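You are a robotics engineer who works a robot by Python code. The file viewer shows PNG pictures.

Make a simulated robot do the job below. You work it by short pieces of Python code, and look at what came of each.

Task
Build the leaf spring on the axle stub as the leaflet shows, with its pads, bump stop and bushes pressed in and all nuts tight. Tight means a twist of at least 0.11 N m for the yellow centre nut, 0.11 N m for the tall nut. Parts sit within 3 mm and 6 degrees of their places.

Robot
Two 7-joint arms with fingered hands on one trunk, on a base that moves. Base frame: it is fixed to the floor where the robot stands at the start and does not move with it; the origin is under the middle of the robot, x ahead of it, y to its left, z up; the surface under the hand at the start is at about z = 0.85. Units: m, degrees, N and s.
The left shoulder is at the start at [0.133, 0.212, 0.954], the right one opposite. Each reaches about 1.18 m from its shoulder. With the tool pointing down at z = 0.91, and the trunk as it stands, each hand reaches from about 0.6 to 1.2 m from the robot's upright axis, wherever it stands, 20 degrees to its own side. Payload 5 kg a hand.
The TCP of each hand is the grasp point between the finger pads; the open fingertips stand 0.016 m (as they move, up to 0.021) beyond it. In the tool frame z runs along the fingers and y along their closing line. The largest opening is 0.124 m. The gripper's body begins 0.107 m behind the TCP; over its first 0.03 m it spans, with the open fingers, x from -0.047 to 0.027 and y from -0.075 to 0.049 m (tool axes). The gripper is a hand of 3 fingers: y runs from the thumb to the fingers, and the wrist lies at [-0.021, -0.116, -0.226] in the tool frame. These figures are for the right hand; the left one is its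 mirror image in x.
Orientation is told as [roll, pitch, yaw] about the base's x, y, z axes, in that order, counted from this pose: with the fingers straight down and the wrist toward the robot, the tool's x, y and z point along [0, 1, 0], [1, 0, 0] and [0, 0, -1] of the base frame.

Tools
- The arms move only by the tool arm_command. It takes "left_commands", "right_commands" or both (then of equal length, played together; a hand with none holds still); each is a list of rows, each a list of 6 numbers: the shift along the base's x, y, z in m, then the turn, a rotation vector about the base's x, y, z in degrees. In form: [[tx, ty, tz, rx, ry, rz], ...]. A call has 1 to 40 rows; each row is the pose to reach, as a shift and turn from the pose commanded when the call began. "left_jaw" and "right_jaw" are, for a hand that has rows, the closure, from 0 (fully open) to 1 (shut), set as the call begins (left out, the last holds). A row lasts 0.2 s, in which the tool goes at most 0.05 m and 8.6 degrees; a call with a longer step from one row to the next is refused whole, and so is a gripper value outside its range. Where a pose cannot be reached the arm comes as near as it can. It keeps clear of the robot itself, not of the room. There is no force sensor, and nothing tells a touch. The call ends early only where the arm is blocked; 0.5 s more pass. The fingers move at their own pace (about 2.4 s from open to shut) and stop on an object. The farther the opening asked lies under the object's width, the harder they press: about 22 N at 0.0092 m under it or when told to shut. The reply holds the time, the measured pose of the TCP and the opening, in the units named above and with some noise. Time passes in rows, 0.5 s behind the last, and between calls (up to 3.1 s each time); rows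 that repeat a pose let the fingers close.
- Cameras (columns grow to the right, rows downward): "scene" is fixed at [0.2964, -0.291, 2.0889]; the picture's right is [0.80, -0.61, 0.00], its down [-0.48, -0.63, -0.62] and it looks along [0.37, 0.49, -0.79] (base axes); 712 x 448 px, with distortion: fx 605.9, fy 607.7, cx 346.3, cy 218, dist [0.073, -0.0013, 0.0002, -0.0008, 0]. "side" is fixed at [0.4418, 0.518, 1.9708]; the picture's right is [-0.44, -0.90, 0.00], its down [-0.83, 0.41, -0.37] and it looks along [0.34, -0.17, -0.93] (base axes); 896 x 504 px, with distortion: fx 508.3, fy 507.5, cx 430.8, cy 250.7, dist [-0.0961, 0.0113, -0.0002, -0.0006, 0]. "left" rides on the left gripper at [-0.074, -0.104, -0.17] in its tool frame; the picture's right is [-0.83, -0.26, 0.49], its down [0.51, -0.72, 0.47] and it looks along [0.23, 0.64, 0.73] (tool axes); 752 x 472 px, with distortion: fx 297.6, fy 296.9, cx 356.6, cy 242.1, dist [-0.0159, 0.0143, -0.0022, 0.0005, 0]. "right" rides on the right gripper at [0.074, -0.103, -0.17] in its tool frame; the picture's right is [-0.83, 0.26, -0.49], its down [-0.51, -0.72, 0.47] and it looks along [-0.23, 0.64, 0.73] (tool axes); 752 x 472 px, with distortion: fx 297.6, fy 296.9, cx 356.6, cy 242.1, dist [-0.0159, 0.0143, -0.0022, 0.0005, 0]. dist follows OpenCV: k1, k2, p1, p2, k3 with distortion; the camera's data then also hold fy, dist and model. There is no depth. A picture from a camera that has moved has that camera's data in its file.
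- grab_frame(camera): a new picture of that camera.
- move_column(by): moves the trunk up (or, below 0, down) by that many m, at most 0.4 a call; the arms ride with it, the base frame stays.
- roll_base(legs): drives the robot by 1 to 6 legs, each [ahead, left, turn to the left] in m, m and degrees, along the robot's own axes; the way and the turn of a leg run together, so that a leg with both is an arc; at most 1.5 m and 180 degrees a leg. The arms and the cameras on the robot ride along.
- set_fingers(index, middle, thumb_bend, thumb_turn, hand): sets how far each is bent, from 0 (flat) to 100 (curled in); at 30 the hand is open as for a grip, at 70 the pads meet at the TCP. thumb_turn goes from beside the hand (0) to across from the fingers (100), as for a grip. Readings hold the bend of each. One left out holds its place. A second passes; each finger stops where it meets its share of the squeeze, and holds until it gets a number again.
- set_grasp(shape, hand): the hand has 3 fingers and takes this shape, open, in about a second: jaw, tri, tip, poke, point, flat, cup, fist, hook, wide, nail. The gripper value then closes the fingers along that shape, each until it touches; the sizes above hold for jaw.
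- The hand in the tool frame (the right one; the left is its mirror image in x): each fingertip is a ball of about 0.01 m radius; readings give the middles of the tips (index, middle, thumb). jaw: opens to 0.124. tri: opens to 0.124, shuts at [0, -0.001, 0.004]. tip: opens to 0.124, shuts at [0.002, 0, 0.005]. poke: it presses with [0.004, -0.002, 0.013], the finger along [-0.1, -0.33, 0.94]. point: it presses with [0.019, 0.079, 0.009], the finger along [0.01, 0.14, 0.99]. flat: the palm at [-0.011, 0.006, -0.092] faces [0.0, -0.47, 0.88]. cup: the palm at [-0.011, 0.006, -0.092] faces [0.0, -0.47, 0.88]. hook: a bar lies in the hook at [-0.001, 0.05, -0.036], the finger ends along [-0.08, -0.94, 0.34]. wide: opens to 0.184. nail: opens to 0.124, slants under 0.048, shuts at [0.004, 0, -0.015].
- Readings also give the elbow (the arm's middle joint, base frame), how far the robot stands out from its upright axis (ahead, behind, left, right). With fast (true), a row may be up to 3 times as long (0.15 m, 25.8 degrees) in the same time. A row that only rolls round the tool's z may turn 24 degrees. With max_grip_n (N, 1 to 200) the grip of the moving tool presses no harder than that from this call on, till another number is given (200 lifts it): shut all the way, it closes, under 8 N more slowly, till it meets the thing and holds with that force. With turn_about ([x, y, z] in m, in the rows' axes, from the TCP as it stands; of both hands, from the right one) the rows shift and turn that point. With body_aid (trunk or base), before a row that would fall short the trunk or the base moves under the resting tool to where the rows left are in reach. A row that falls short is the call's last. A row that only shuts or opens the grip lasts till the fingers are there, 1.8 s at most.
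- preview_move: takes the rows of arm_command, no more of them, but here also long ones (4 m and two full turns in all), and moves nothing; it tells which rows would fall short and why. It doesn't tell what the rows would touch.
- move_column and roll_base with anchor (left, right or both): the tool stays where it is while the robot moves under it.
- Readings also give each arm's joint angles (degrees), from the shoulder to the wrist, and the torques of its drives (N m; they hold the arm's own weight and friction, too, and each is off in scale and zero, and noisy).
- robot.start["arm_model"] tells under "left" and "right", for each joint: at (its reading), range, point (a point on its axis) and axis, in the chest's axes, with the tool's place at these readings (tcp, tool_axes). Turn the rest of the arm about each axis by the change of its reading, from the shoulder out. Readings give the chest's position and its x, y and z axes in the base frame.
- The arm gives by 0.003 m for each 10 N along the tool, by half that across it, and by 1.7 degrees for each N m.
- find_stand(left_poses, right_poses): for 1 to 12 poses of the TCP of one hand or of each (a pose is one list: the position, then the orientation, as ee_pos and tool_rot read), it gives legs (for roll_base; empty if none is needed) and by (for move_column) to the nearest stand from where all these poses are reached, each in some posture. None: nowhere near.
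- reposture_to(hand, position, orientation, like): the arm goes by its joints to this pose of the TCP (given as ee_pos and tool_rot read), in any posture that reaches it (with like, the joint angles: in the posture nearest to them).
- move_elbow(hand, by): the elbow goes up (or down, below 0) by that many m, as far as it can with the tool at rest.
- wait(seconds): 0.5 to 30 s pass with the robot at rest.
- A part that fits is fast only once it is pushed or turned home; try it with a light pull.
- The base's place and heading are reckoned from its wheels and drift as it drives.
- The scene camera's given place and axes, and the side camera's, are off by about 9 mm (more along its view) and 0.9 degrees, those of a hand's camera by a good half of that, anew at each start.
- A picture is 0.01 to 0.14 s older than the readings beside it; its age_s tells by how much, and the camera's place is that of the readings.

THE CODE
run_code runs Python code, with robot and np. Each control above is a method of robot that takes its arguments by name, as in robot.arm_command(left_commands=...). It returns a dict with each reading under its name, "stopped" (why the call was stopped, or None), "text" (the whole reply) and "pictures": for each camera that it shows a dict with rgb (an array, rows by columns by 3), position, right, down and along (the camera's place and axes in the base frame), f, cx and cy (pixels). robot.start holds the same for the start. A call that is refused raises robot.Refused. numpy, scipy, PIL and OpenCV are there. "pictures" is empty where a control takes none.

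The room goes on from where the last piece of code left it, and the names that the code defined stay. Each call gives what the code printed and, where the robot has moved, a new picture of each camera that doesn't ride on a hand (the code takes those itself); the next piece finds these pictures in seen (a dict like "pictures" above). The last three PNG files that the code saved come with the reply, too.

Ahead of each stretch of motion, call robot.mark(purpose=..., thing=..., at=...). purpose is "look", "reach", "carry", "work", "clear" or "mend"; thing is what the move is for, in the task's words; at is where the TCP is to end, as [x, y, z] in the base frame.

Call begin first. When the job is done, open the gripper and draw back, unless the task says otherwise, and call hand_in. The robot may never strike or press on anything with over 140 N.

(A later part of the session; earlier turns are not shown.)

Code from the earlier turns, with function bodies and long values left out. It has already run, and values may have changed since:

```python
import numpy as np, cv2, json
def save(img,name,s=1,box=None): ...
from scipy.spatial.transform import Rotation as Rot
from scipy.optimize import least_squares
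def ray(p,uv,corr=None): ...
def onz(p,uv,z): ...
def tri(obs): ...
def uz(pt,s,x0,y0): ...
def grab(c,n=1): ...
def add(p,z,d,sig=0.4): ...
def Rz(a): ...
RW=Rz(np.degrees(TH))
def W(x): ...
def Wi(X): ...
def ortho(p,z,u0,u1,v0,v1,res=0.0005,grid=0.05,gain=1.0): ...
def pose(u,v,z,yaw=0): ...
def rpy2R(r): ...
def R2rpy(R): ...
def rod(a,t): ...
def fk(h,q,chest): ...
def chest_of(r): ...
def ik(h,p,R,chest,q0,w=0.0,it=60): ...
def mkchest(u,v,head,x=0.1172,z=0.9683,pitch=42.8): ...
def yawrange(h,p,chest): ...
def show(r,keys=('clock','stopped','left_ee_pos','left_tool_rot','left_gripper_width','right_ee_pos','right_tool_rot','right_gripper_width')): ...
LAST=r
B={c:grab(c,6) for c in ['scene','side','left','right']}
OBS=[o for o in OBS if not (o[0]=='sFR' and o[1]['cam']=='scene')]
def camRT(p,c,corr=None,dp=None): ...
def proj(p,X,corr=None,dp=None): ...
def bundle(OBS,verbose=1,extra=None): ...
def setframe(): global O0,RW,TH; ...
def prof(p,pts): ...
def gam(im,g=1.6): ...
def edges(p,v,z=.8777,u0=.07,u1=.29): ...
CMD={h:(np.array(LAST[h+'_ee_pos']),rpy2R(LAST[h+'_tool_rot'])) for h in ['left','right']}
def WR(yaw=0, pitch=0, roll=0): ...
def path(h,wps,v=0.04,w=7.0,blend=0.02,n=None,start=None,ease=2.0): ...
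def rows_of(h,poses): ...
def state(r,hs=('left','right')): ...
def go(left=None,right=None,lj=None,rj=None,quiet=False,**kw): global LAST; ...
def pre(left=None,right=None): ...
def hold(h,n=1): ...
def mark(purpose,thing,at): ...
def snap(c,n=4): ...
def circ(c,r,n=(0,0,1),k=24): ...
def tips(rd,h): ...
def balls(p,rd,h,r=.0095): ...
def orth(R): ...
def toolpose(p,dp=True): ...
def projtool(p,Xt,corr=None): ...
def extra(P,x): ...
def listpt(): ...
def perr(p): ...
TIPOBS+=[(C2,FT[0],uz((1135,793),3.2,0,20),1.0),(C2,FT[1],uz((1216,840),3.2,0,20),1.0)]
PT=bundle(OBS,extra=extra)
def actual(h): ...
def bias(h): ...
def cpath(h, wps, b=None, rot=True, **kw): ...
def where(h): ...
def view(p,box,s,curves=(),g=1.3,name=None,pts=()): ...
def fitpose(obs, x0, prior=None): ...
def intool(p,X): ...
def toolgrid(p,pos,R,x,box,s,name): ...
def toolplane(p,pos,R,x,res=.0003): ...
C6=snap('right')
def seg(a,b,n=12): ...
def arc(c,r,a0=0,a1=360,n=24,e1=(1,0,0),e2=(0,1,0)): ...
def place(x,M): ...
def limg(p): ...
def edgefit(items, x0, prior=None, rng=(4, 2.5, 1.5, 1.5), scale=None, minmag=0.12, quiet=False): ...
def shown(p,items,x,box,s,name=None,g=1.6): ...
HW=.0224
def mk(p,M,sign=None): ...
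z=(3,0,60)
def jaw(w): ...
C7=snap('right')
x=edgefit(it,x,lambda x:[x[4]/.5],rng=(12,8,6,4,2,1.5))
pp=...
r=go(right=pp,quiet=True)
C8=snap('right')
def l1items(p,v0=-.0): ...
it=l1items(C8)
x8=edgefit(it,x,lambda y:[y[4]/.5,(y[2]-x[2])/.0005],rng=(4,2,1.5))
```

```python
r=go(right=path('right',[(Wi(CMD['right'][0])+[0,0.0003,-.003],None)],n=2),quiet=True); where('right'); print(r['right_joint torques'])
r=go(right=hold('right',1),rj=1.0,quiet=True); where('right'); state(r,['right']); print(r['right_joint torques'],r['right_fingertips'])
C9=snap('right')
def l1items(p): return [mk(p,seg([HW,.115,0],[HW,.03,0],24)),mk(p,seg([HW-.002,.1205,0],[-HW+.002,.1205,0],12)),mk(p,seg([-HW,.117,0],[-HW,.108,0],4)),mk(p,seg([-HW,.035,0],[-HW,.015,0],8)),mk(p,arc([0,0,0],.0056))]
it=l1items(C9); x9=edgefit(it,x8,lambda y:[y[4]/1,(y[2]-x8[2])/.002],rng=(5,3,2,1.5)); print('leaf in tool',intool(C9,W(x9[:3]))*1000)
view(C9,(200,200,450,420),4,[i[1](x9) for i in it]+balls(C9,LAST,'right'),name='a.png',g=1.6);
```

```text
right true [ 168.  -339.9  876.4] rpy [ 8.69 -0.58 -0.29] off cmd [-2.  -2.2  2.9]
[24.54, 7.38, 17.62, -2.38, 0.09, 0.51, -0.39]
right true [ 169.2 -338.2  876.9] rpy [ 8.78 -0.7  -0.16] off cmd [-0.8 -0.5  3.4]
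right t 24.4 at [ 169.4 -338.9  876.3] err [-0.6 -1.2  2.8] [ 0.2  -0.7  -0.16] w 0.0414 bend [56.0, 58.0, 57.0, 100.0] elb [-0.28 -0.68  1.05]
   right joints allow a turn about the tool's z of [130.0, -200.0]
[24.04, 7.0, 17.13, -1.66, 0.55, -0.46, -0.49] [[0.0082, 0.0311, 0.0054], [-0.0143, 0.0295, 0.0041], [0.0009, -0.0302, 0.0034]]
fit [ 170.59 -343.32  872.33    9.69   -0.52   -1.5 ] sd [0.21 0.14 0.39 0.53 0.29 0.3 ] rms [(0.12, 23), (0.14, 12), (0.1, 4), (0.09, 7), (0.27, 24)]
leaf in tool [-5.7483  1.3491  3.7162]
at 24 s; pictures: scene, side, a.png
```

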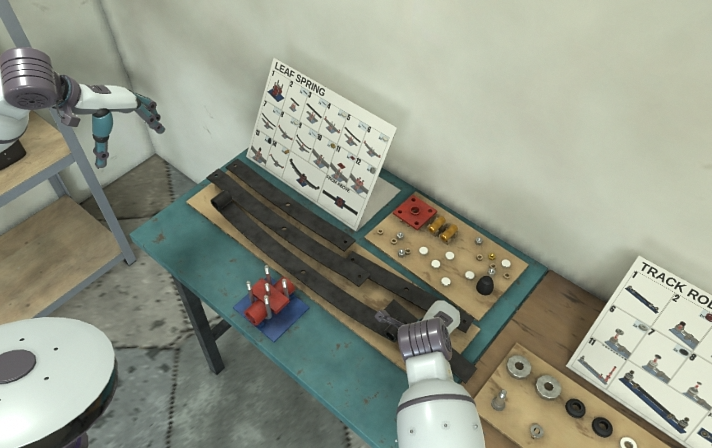

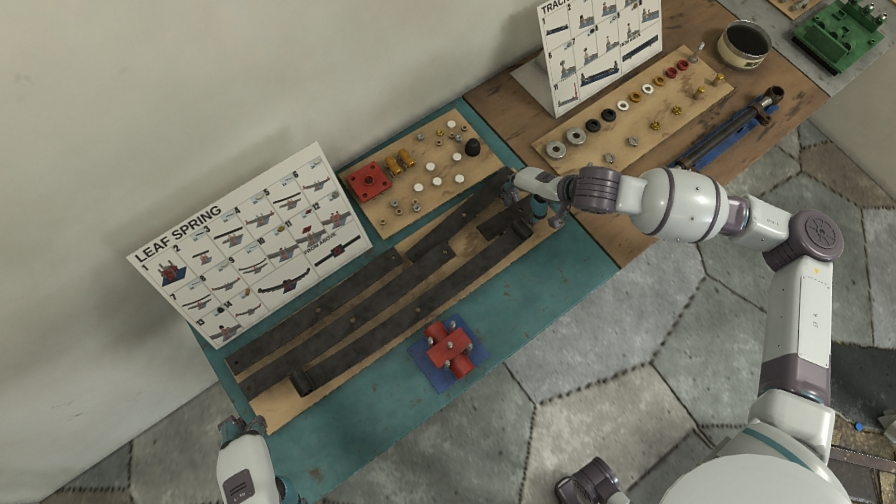

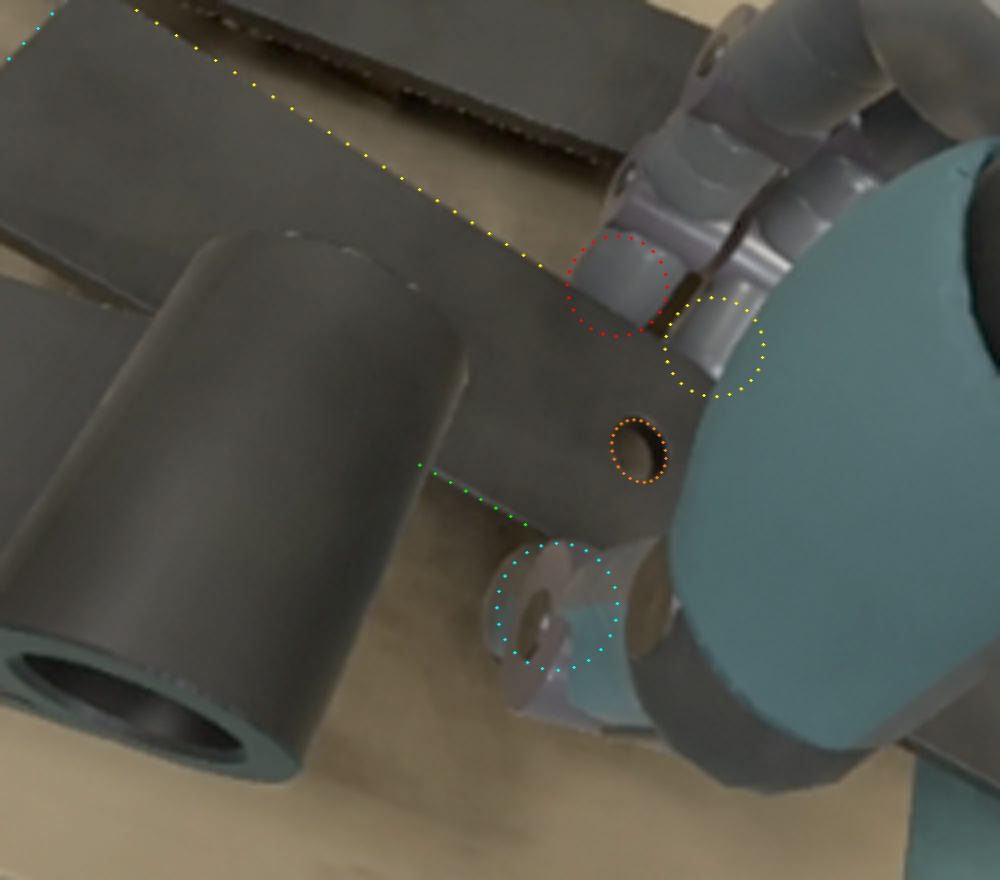

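```python
mark('carry','shortest leaf',[0,0,.915])
r=go(right=path('right',[([.171,-.338,.885],WR(0,0,8)),([.173,-.338,.915],WR(0,0,0))],v=.008,w=2.5,blend=.008),quiet=True); where('right'); state(r,['right']); print(r['right_joint torques'],r['right_fingertips'])
C10=snap('right')
def carry(x,pa,pb):
    (p0,Ra),(p1,Rb)=toolpose(pa),toolpose(pb); Q=Rb@Ra.T
    return np.r_[Wi(p1+Q@(W(x[:3])-p0)),np.degrees(Rot.from_matrix(RW.T@Q@RW@Rot.from_rotvec(np.radians(x[3:6])).as_matrix()).as_rotvec()),x[6:]]
xp=carry(x9,C9,C10); print(xp)
it=l1items(C10); x10=edgefit(it,xp,lambda y:[y[4]/1,(y[2]-xp[2])/.002],rng=(8,5,3,2,1.5)); print('leaf in tool',intool(C10,W(x10[:3]))*1000)
view(C10,(100,150,450,420),3.5,[i[1](x10) for i in it]+balls(C10,LAST,'right'),name='a.png',g=1.6);
```

```text
right true [ 171.2 -340.3  915.9] rpy [-0.1  -0.15 -0.17] off cmd [-1.8 -2.3  0.9]
right t 26.6 at [ 170.3 -340.   914.2] err [-2.7 -2.  -0.8] [-0.1  -0.1  -0.16] w 0.0377 bend [58.0, 57.0, 57.0, 100.0] elb [-0.26 -0.67  1.07]
   right joints allow a turn about the tool's z of [130.0, -200.0]
[34.47, 5.97, 24.07, -3.71, -1.22, 0.86, -0.34] [[0.0094, 0.0286, 0.0052], [-0.0158, 0.029, 0.0055], [0.0001, -0.0299, 0.0027]]
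[ 0.1726 -0.3461  0.9122  0.8038 -0.0697 -1.5741]
fit [ 173.   -345.46  908.41    4.37   -7.67   -1.65] sd [0.25 0.19 0.5  0.68 0.56 0.32] rms [(0.12, 22), (0.3, 12), (0.08, 4), (0.03, 7), (0.68, 11)]
leaf in tool [-5.1152  1.768   7.4989]
at 27 s; pictures: scene, side, a.png
```

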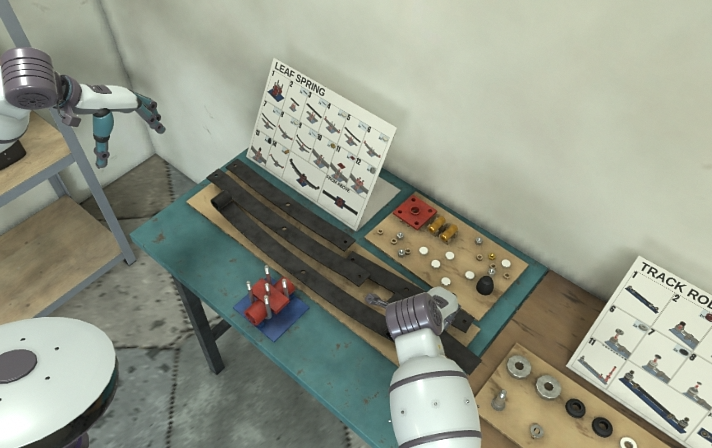

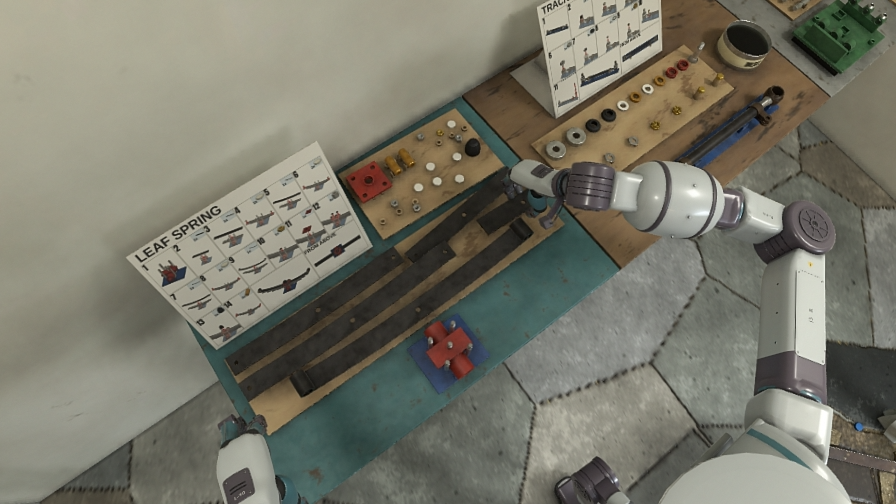

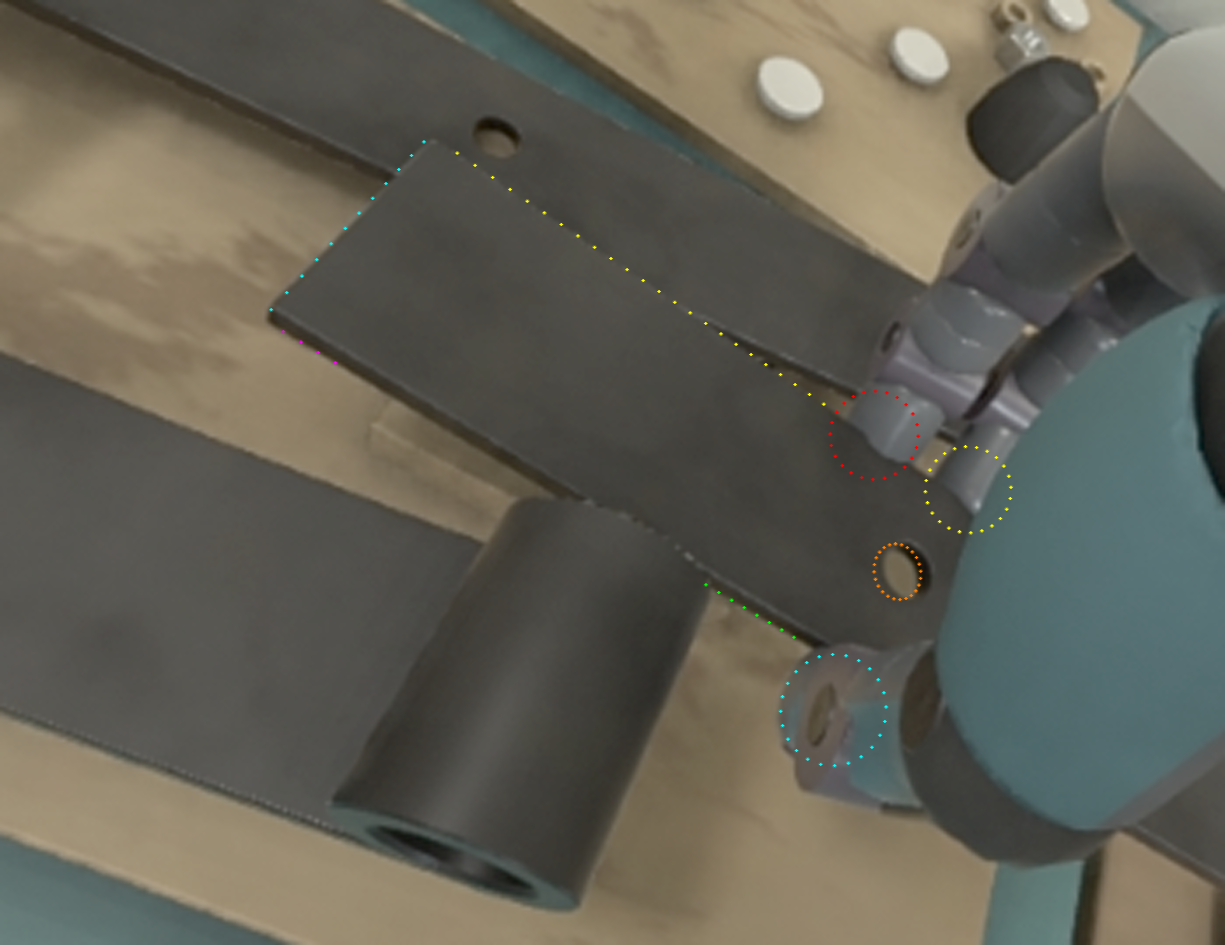

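```python
view(C10,(160,175,400,370),6,name='a.png',g=2.2)
S2=grab('side',6); view(S2,(470,150,590,260),9,balls(S2,LAST,'right'),name='b.png',g=1.9);
```

```text
at 27 s; pictures: a.png, b.png
```

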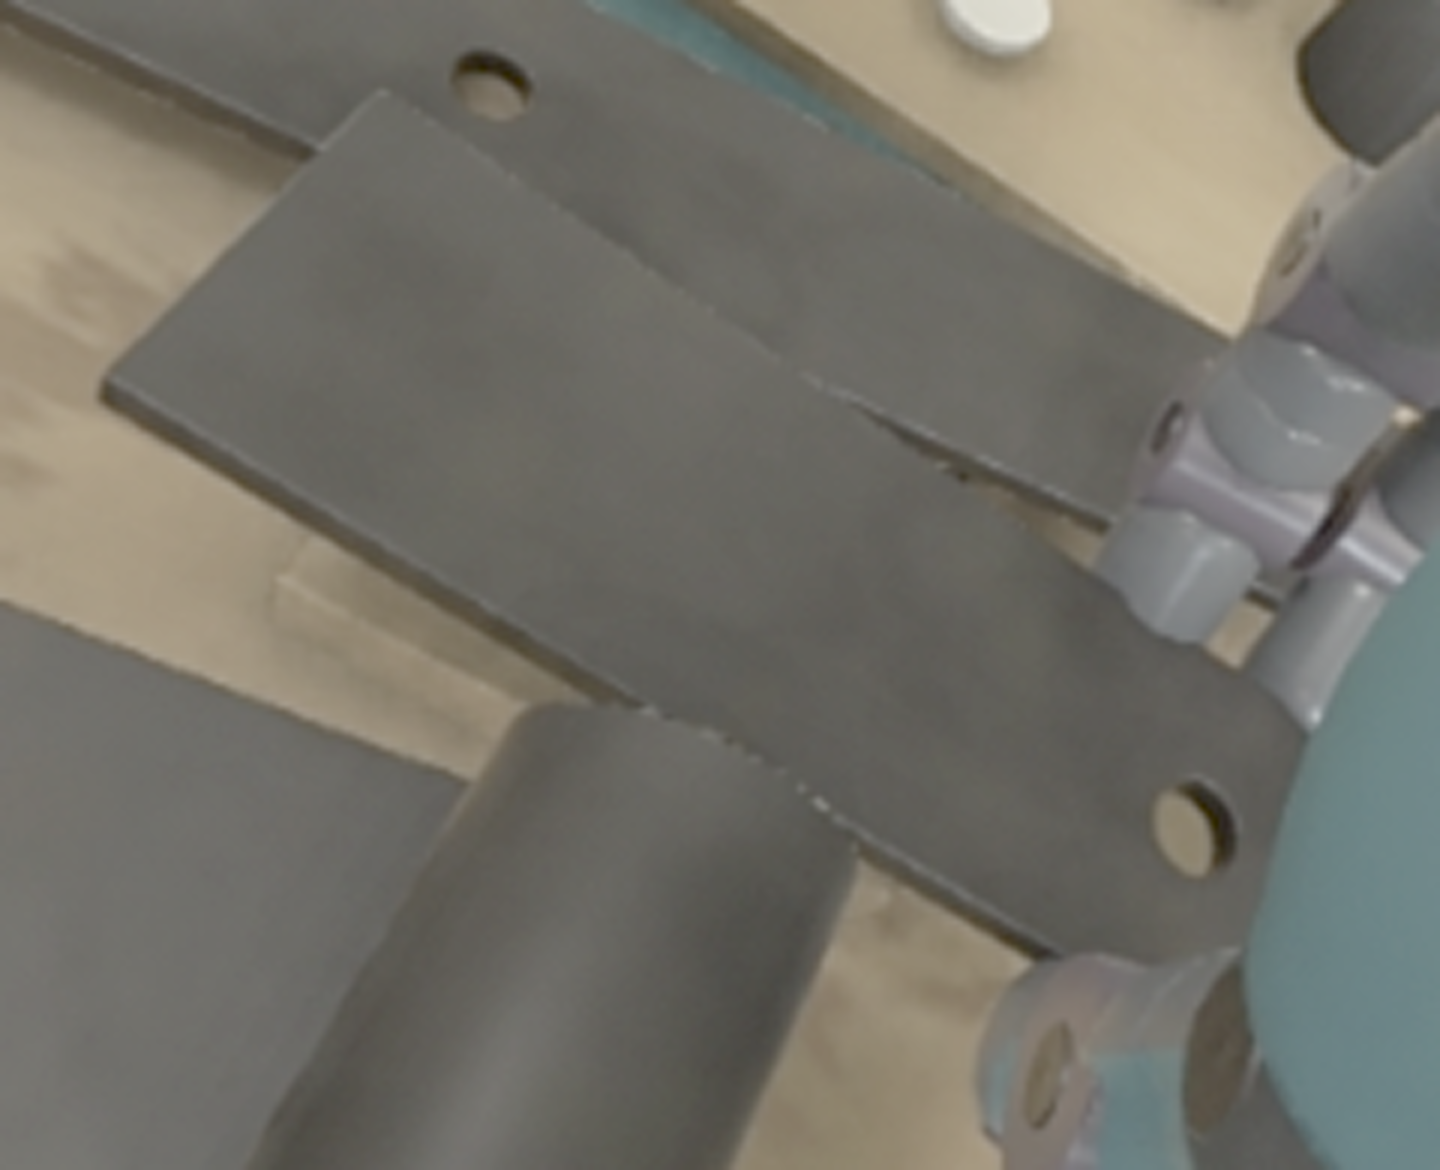

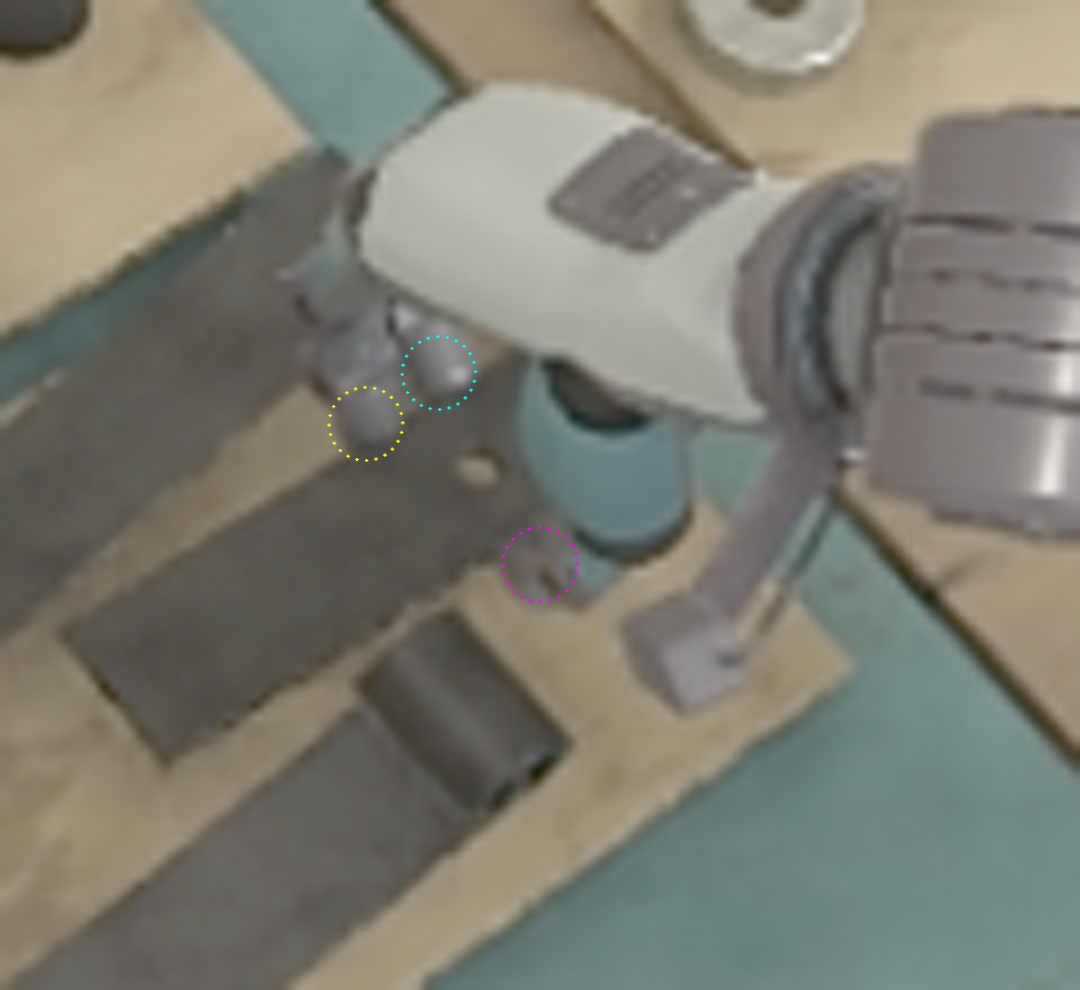

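```python
z=(6,160,175);zs=(9,470,150);TK=.005
x10=fitpose([(C10,[-HW,.1205,0],uz((106,378),*z)),(C10,[HW,.1205,0],uz((384,90),*z)),(C10,[0,0,0],uz((1194,829),*z)),(S2,[0,0,0],uz((478,468),*zs)),(S2,[HW,.1205,0],uz((60,635),*zs)),(S2,[-HW,.1205,0],uz((168,762),*zs))],xp)
def l1items(p): return [mk(p,seg([HW,.118,0],[HW,.03,0],24)),mk(p,seg([HW-.002,.1205,0],[-HW+.002,.1205,0],12)),mk(p,seg([-HW,.117,-TK],[-HW,.06,-TK],16)),mk(p,seg([-HW,.032,-TK],[-HW,.015,-TK],8)),mk(p,arc([0,0,0],.0056))]
it=l1items(C10); x10=edgefit(it,x10,None,rng=(1.5,1.2,1.2)); print('leaf in tool',intool(C10,W(x10[:3]))*1000)
view(C10,(160,175,400,370),5,[i[1](x10) for i in it],name='a.png',g=2.);
```

```text
pose [ 172.8 -346.5  910.3] [ 4.72  1.11 -1.23] res [-0.2  0.1 -0.3  0.2 -0.1  0.2 -0.1 -0.7 -0.2 -1.4 -0.2 -0.9]
fit [ 172.76 -346.33  911.05    4.7    -0.13   -1.3 ] sd [0.19 0.14 0.33 0.53 0.44 0.3 ] rms [(0.11, 22), (0.3, 12), (0.05, 14), (0.06, 8), (0.16, 23)]
leaf in tool [-5.9962  1.5408  4.8644]
at 27 s; pictures: a.png
```

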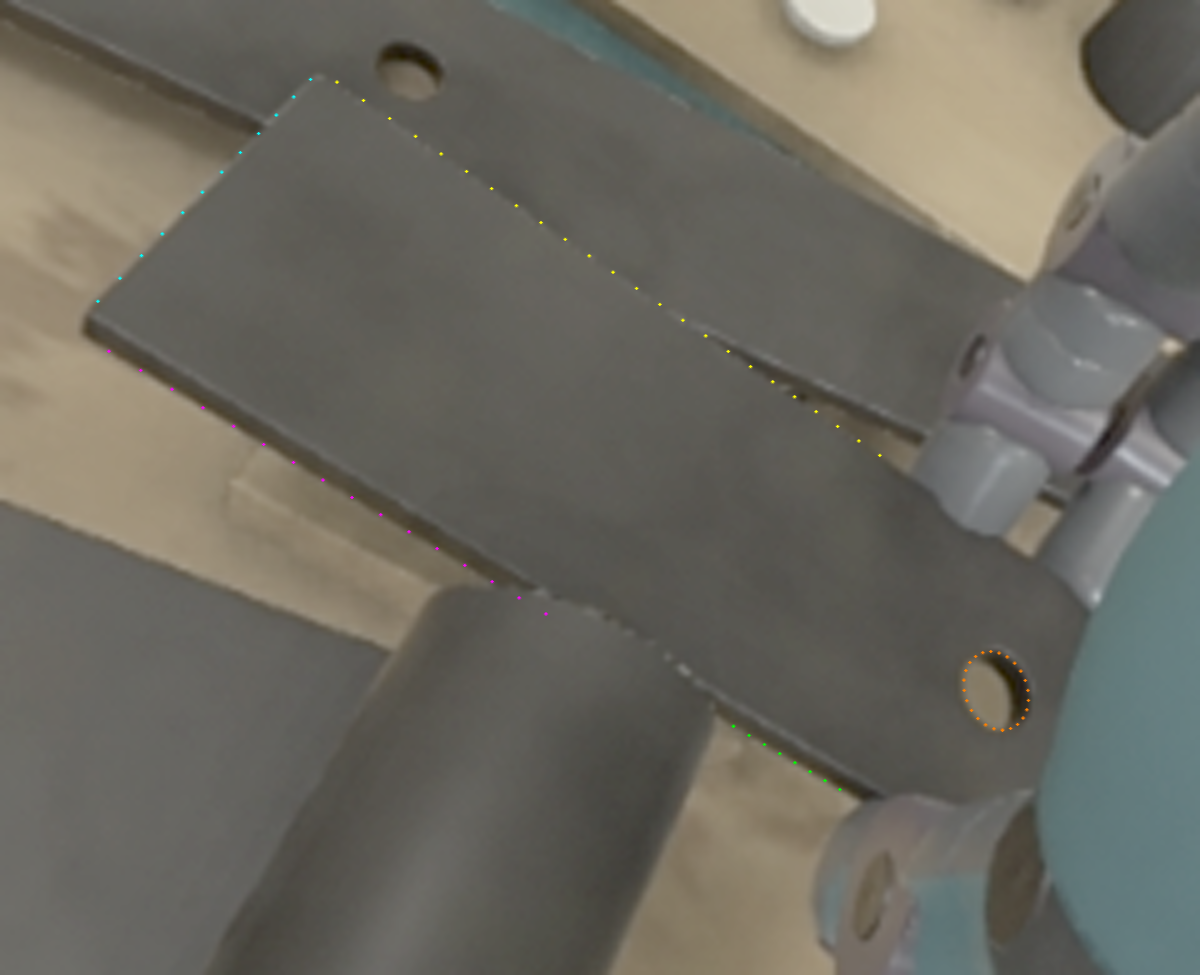

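```python
pr=path('right',[([.171,-.330,.985],WR(0.5,0,-1.5)),([.06,-.14,1.005],WR(1.2,0,-3.5)),([.002,.004,.993],WR(1.4,0,-4))],v=.03,blend=.05,ease=3)
pl=path('left',[([.06,.24,1.01],WR(-35))],n=len(pr),ease=4)
print(len(pr))
if pre(pl,pr):
    r=go(pl,pr,lj=jaw(.06)); where('right'); where('left')
    D1=snap('right');E1=snap('left')
    xp=carry(x10,C10,D1); print(xp)
    view(D1,(130,150,450,440),4,[i[1](xp) for i in l1items(D1)],name='a.png',g=1.6,pts=[PT[n] for n in PT if n[0] in 'ucsb'])
    view(E1,(400,0,752,300),4,[i[1](xp) for i in l1items(E1)]+balls(E1,LAST,'right'),name='b.png',g=1.6,pts=[PT[n] for n in PT if n[0] in 'ucsb'])
```

```text
18
['every row is in reach']
left t 30.6 at [  59.6  239.3 1009.2] err [-0.4 -0.7 -0.8] [0.07 0.44 0.04] w 0.0597 bend [51.0, 51.0, 50.0, 100.0] elb [-0.35  0.6   1.12]
right t 30.6 at [  0.5   3.2 993.1] err [-1.5 -0.8  0.1] [-0.2  -0.1  -0.25] w 0.0376 bend [58.0, 58.0, 58.0, 100.0] elb [-0.08 -0.44  1.17]
   left joints allow a turn about the tool's z of [180.0, -160.0]
   right joints allow a turn about the tool's z of [100.0, -250.0]
right true [ -0.1   4.1 993.6] rpy [-4.26 -0.03  1.2 ] off cmd [-2.1  0.1  0.6]
left true [  59.9  239.6 1008.4] rpy [ -0.19   0.2  -34.99] off cmd [-0.1 -0.4 -1.6]
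[ 0.0016 -0.0022  0.9892  0.5452 -0.0431  0.0666]
at 31 s; pictures: scene, side, a.png, b.png
```

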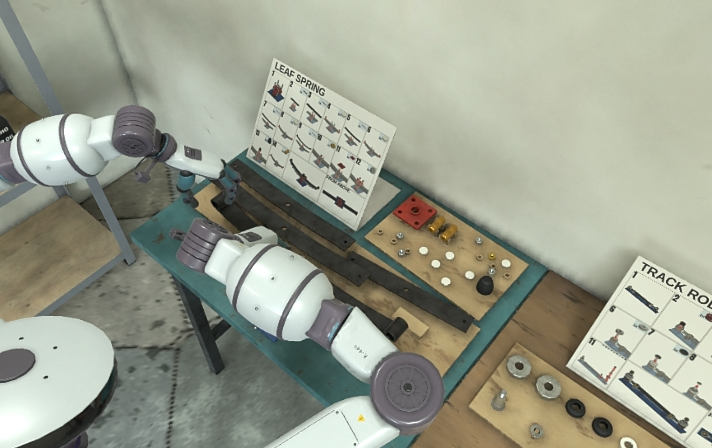

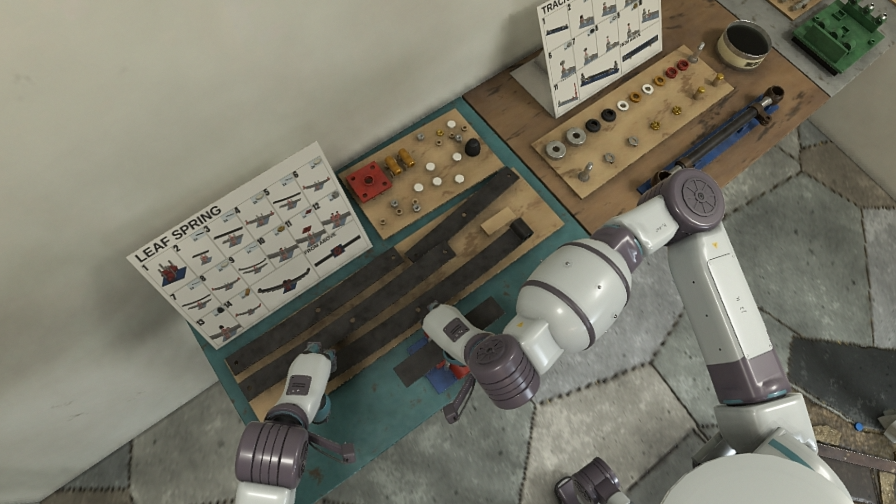

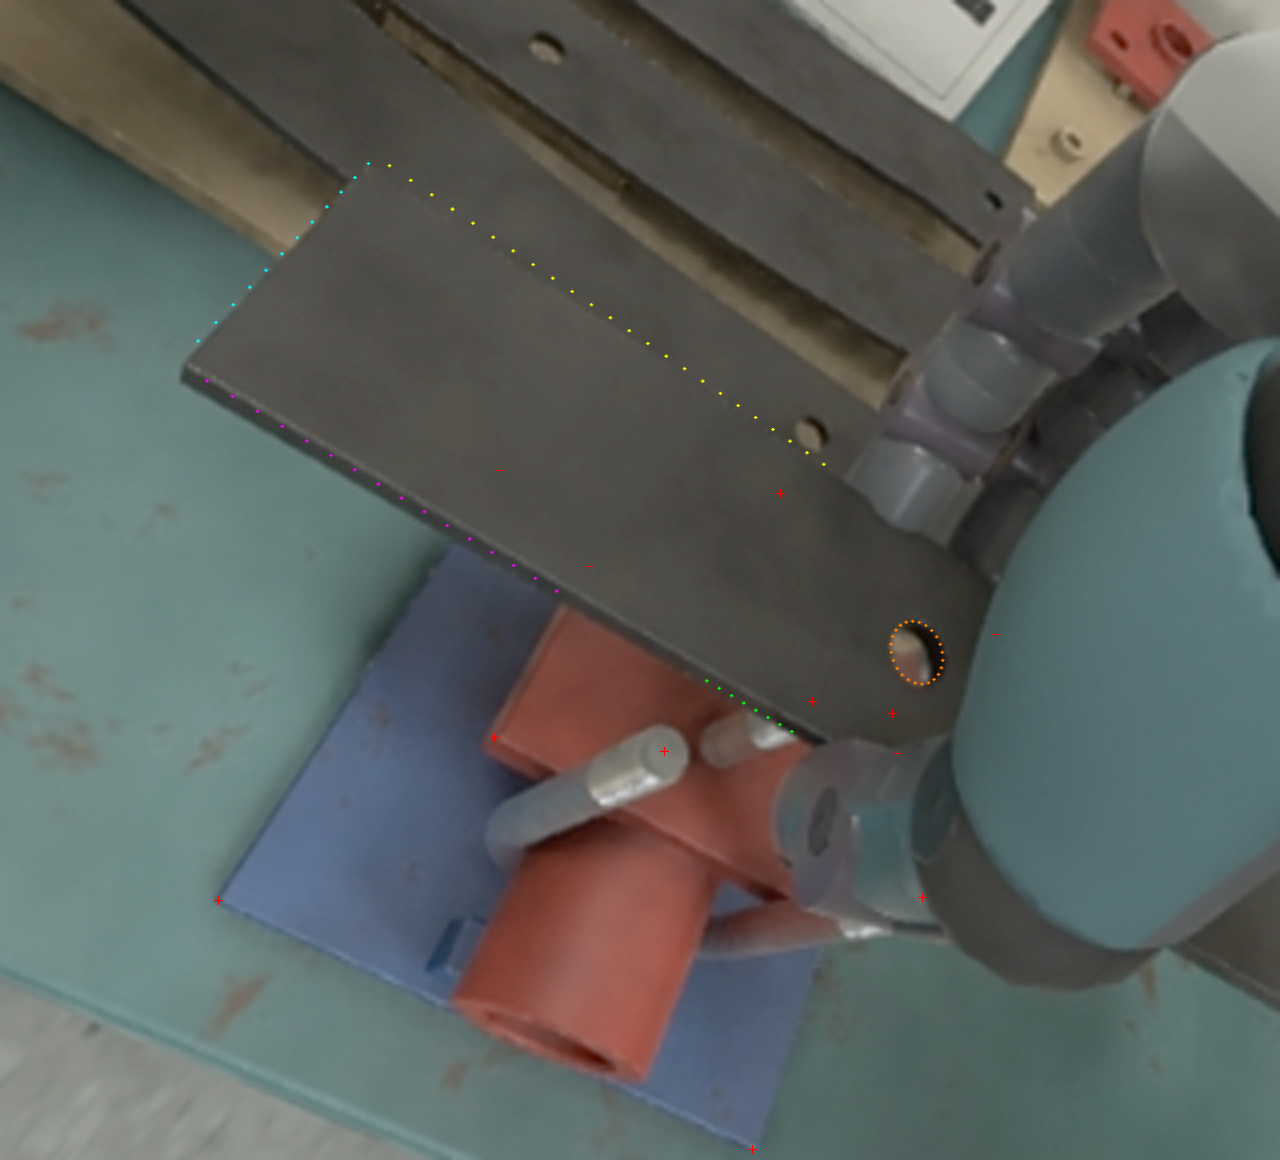

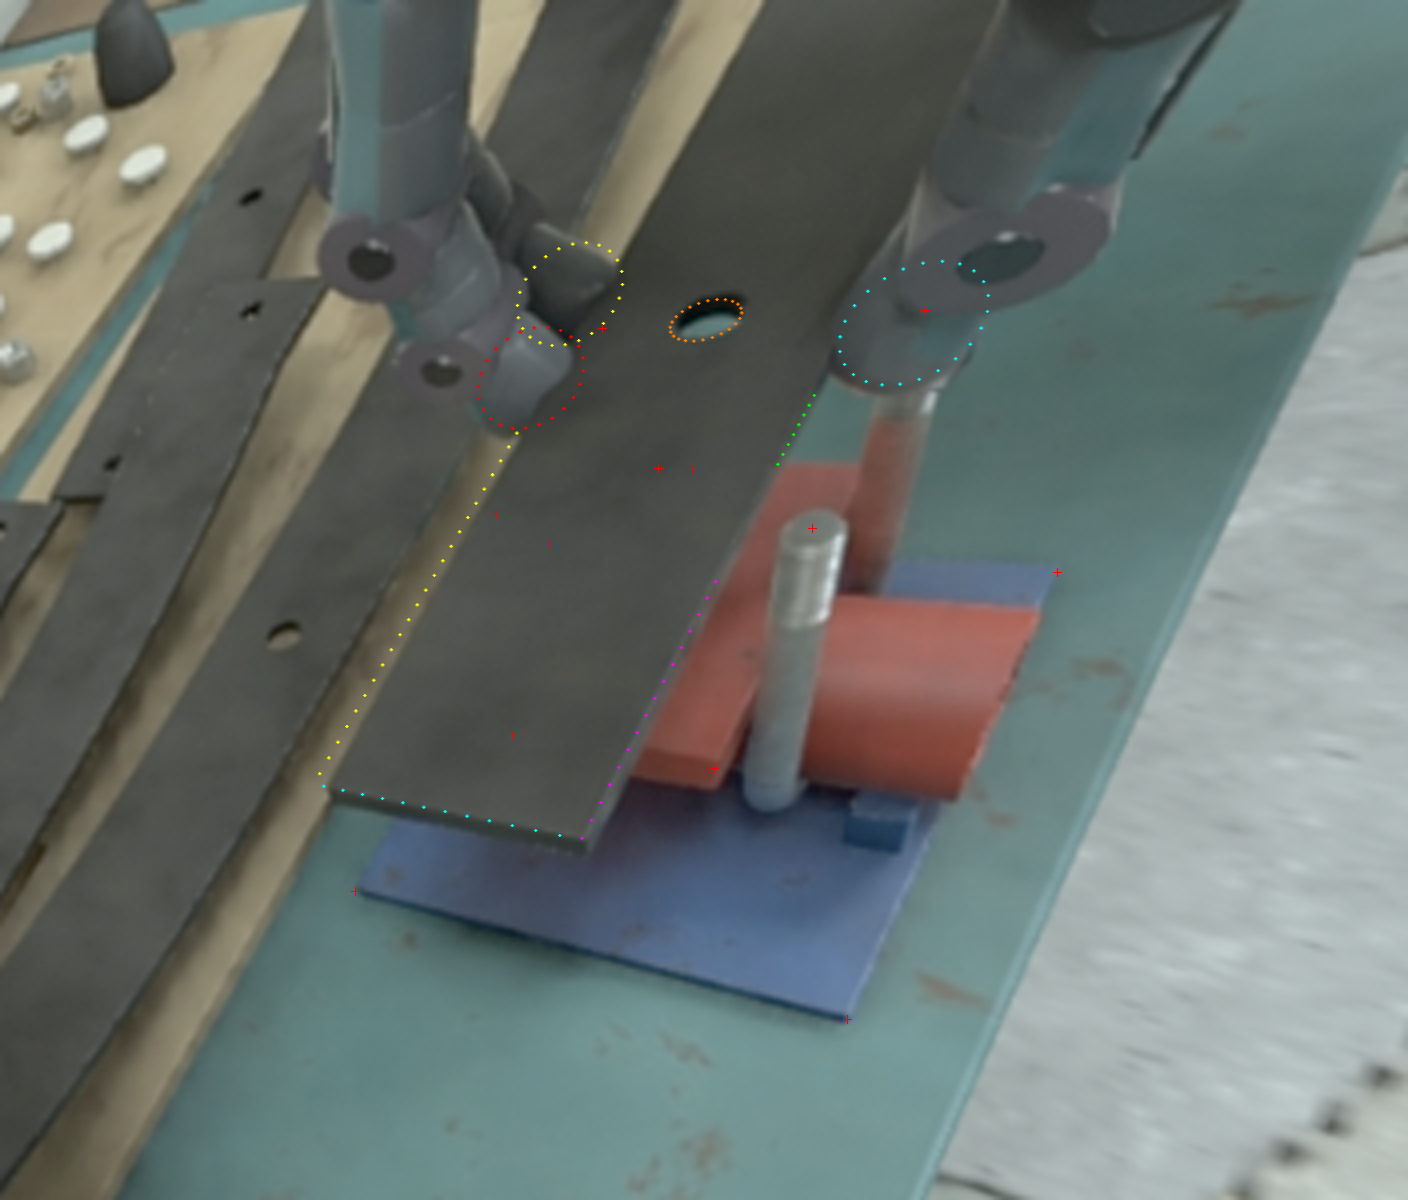

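```python
zd=(4,130,150);ze=(4,400,0)
add(D1,zd,dict(uNL=(665,750),blNL=(218,901),blNR=(753,1147),L5c=(811,434),L3r=(993,201),r1=(1071,142),lfBR=(946,120),h1=(917,652),c1N=(186,361),c1F=(375,165)),0.3)
add(E1,ze,dict(uNL=(815,528),blNL=(847,1014),blNR=(1057,565),blFL=(357,886),L5c=(284,635),pad4=(144,163),pad5=(86,133),pad3=(50,240),h1=(707,317),c1N=(586,839),c1F=(331,792)),0.3)
view(D1,(0,0,376,300),3.5,name='a.png',g=1.5,pts=[PT[n] for n in PT]);
view(E1,(100,0,500,330),3.5,name='b.png',g=1.5,pts=[PT[n] for n in PT]);
```

```text
at 31 s; pictures: a.png, b.png
```

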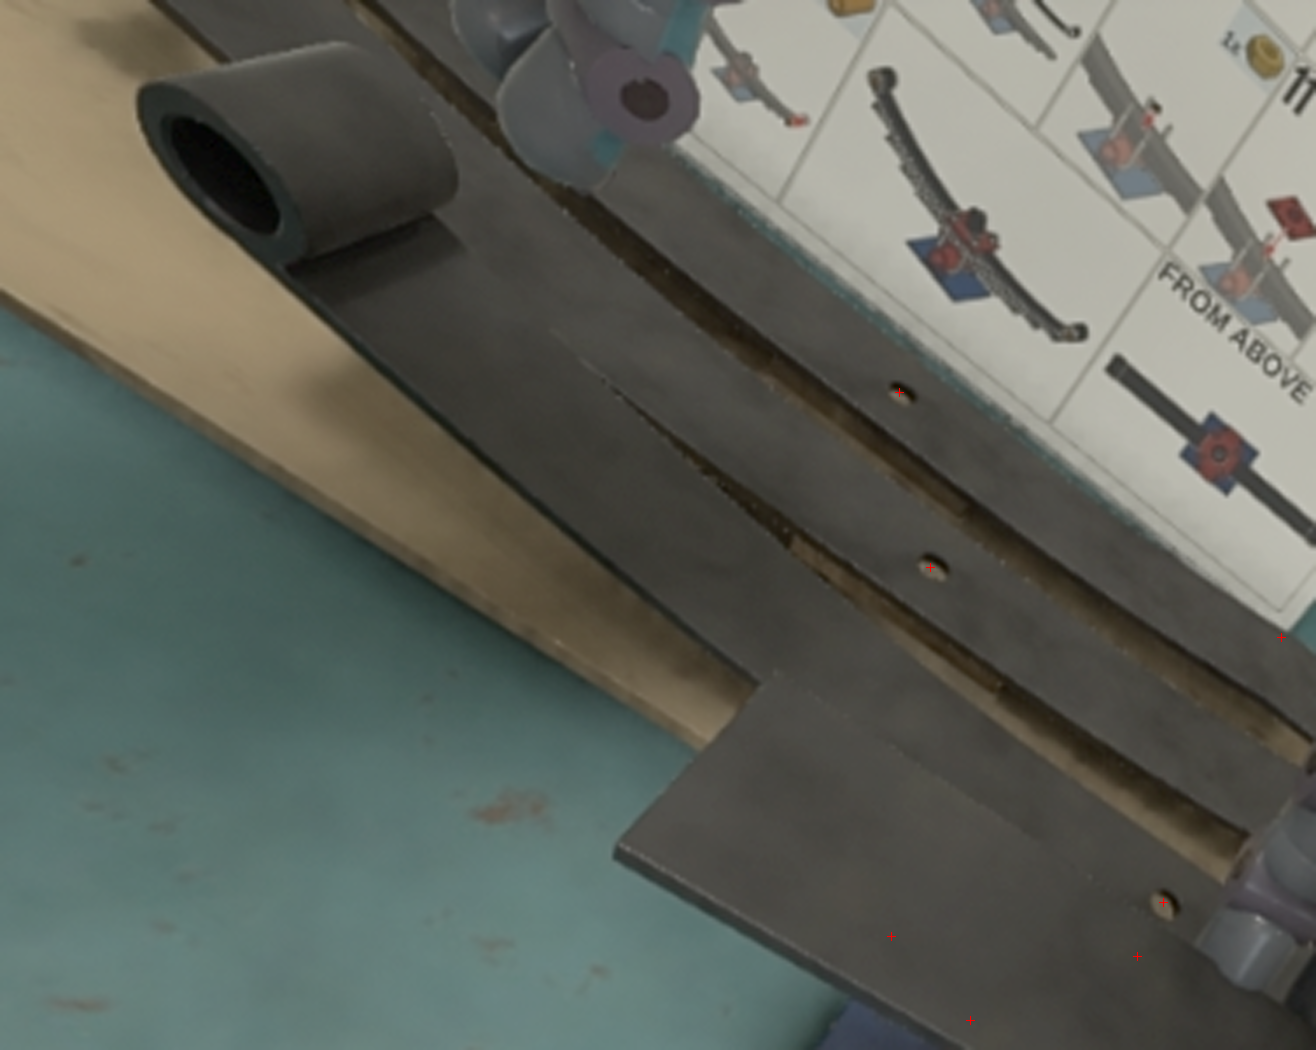

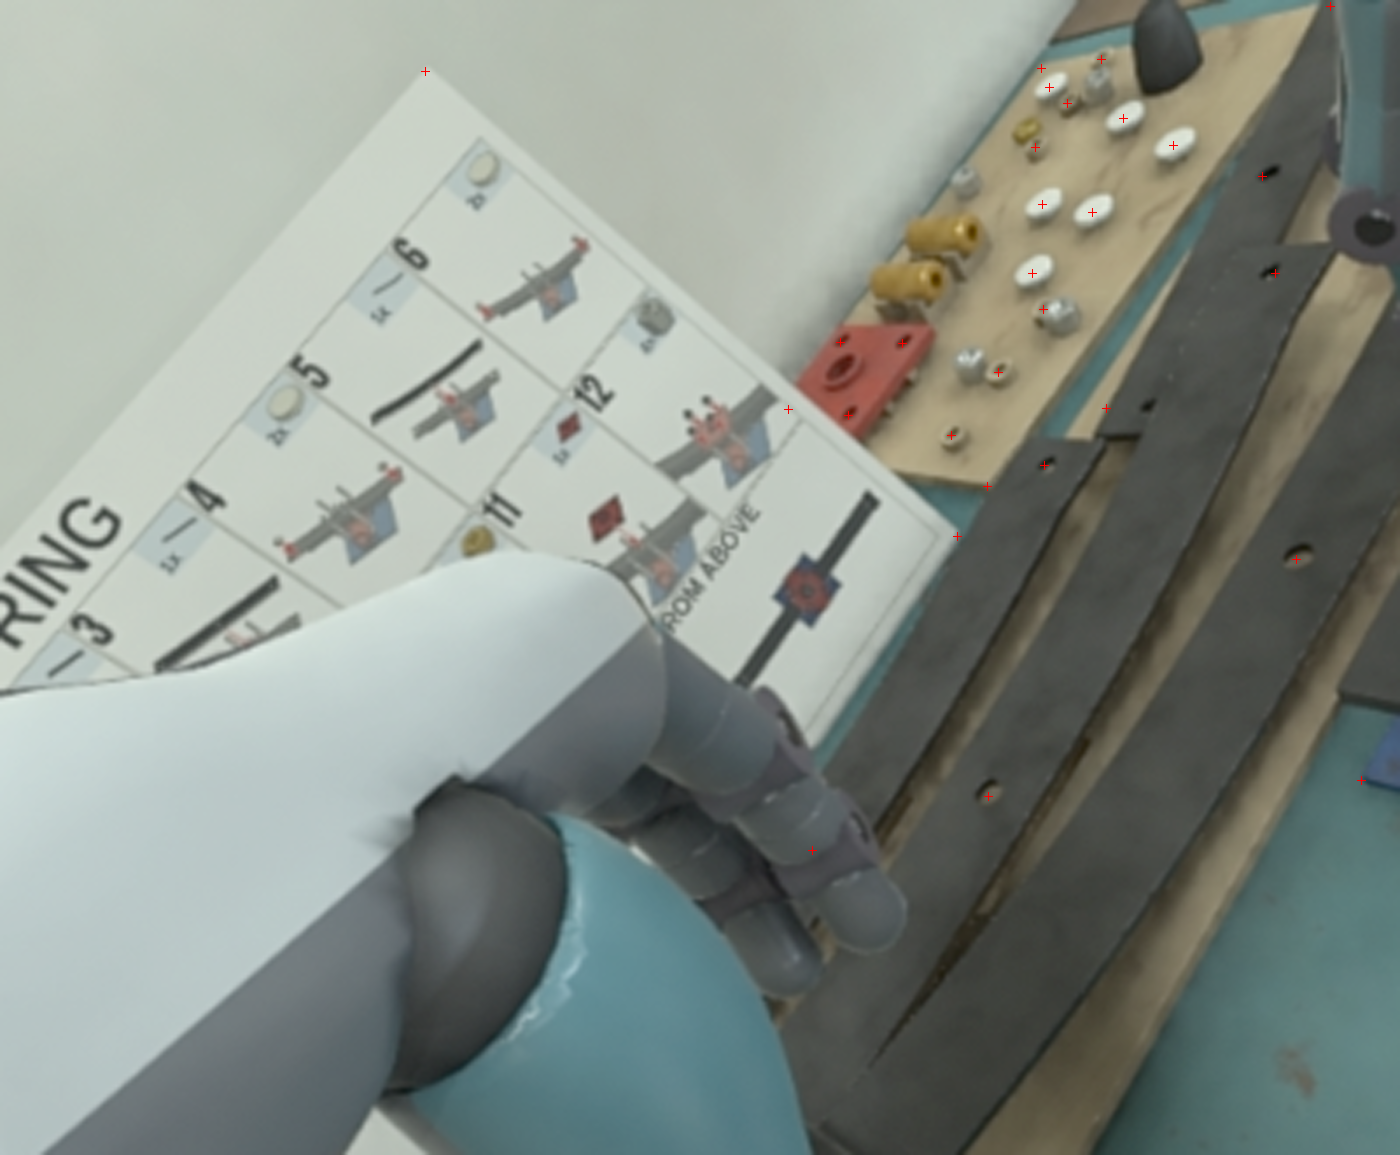

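```python
add(D1,(3.5,0,0),dict(L3c=(902,393),L4c=(933,567)),0.3)
add(E1,(3.5,100,0),dict(lfTR=(426,68),pad1=(1035,270),pad2=(1045,202),pad6=(1051,86),ph3=(904,341),ph4=(850,414),ph2=(841,341),r1=(953,434),tA=(990,485),lfBR=(962,535),L3r=(1048,464),L4c=(989,792)),0.35)
FT=np.array(E1['rd']['left_fingertips'])
TIPOBS+=[(E1,FT[0],uz((865,910),3.5,100,0),1.0),(E1,FT[1],uz((779,954),3.5,100,0),1.0)]
PT=bundle(OBS,extra=extra); listpt()
print(intool(D1,PT['h1'])*1000, np.linalg.norm(PT['c1N']-PT['c1F']), np.linalg.norm((PT['c1N']+PT['c1F'])/2-PT['h1']))
```

```text
scene [ -0.7378  -9.1819 -34.0647] [0.4361 0.7385 1.24  ] sd [3.8693 3.7834 2.3029] [0.1458 0.1485 0.0877]
side [-1.4791  0.8877  7.9102] [-0.4268 -0.2073 -0.4172] sd [3.1259 2.9862 1.7568] [0.1491 0.1554 0.1081]
left [ 0.8658 -2.1911 -6.226 ] [ 0.0099  0.2307 -0.251 ] sd [0.715  0.6385 1.4883] [0.1014 0.0906 0.09  ]
right [ 3.4806 -2.2594  3.9966] [-0.0069  0.5715 -0.7979] sd [0.5309 0.5444 1.5079] [0.0938 0.0989 0.0974]
odo [-0.0009 -0.0012 -0.0005] cost 117.98375093843056 709
side [-0. -0. -0.] [ 0.  0. -0.]
scene [-0. -0.  0.] [ 0. -0. -0.]
right [ 0.258   0.2355 -0.1433] [ 0.0438  0.0316 -0.0251]
left [-0.2684 -0.2485  0.1325] [-0.0731 -0.0407 -0.0057]
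right [-0.4033 -0.362  -0.3676] [-0.0425 -0.0364 -0.007 ]
left [ 0.5582  0.0906 -0.3229] [ 0.0275 -0.0034 -0.0028]
right [ 0.2492 -0.3156  0.4753] [0.0205 0.0153 0.0093]
right [ 0.2762  0.4157 -0.1417] [ 0.0181  0.0438 -0.0685]
right [-0.7689 -0.1018 -0.2211] [-0.0668 -0.0286  0.1024]
left [0.1595 0.3264 0.8615] [0.0441 0.0017 0.0135]
bad [('lfBR', 'scene', 0.8), ('lfBR', 'right', 2.4), ('c1F', 'right', 0.8), ('blNR', 'left', 0.7), ('c1F', 'left', 1.7), ('lfBR', 'left', 0.8)]
L1c 178.9 -283.0 875.1; L2c 242.2 -227.5 875.3; L2l 242.2 -73.0 876.2; L2r 242.2 -382.2 876.4; L3c 244.8 177.0 873.8; L3l 243.8 382.0 885.8; L3r 244.8 -27.7 886.2; L4c 179.4 126.6 874.2; L4l 179.1 382.7 897.3; L4r 179.8 -128.1 898.8; L5c 114.2 -3.9 875.0; bA 80.4 406.4 854.0; bB 82.7 -414.7 854.0; blFL 61.2 65.5 850.5; blFR 61.1 -73.4 850.5; blNL -58.6 64.9 850.3; blNR -58.3 -74.1 850.7; c1F 21.7 117.5 988.2; c1N -23.0 117.4 988.7; cb 1.6 -3.9 950.4; h1 1.1 -2.5 989.0; lfBL 307.9 412.1 848.1; lfBR 310.5 -11.1 847.9; lfTL 457.0 411.1 1112.3; lfTR 458.4 -8.4 1112.4; pad1 367.3 -185.8 863.5; pad2 398.1 -244.8 863.4; pad3 353.9 -232.8 863.3; pad4 327.6 -281.9 863.5; pad5 381.5 -315.4 863.4; pad6 470.1 -364.3 863.4; ph1 479.9 -67.6 871.3; ph2 478.2 -124.4 871.3; ph3 421.1 -122.6 871.3; ph4 422.9 -65.7 871.2; r1 343.5 -63.5 862.5; r2 342.1 -109.8 862.6; r3 340.8 -156.9 862.6; r4 443.4 -304.0 862.7; r5 442.4 -343.8 862.6; r6 440.9 -384.6 862.6; sFL 23.0 40.8 906.4; sFR 23.2 -49.2 906.5; sNL -20.2 40.7 906.4; tA 306.2 -39.6 854.1; tB 294.5 -400.6 854.0; tC 510.1 -407.1 854.0; uFL 29.9 24.6 963.6; uFR 30.2 -32.5 963.7; uNL -27.0 24.5 963.8; uNR -26.8 -32.4 963.8
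[-6.2868  1.5628  5.003 ] 0.044662760845510664 0.11991954253718742
at 31 s; pictures: none, as the robot has not moved
```

```python
def cylsil(p,c,ax,r,t0,t1,side,n=10):
    # silhouette line of a cylinder (kit axes), seen from picture p
    c=np.array(c,float);ax=np.array(ax,float);ax/=np.linalg.norm(ax);e=Wi(camRT(p,p['cam'])[1])-c;e-=ax*(e@ax);d=np.linalg.norm(e);e/=d;f=np.cross(ax,e)
    o=c+r*(e*r/d+side*f*np.sqrt(1-(r/d)**2)); return W(seg(o+ax*t0,o+ax*t1,n))
CB=Wi(PT['cb'])
it=[(p,lambda x,p=p,s=s:cylsil(p,[0,x[0],x[1]],[1,0,0],x[2],-.058,-.042,s)) for p in (D1,E1,B['right']) for s in (1,-1)]
xt=edgefit(it,[-.004,.88,.022],rng=(8,5,3,2),scale=[1e-3]*3)
c=Wi(PT['uNL'])
it2=[(p,lambda x,p=p,s=s:cylsil(p,[x[0],x[1],.9638],[0,0,1],x[2],-.04,-.004,s,16)) for p in (D1,E1) for s in (1,-1)]
xb=edgefit(it2,[c[0],c[1],.005],rng=(3,2,1.5),scale=[1e-3]*3)
a=view(D1,(220,300,380,440),5,[i[1](xt) for i in it if i[0] is D1]+[i[1](xb) for i in it2 if i[0] is D1]);b=view(E1,(540,100,680,240),5,[i[1](xt) for i in it if i[0] is E1]+[i[1](xb) for i in it2 if i[0] is E1])
save(np.hstack([a,b]),'a.png')
```

```text
fit [ -4.68 880.67  21.96] sd [0.07 0.16 0.06] rms [(0.22, 10), (0.29, 10), (0.1, 10), (0.2, 10), (0.09, 10), (0.01, 10)]
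fit [-26.81  23.99   5.06] sd [0.08 0.12 0.05] rms [(0.3, 16), (0.08, 16), (0.16, 16), (0.26, 16)]
at 31 s; pictures: a.png
```

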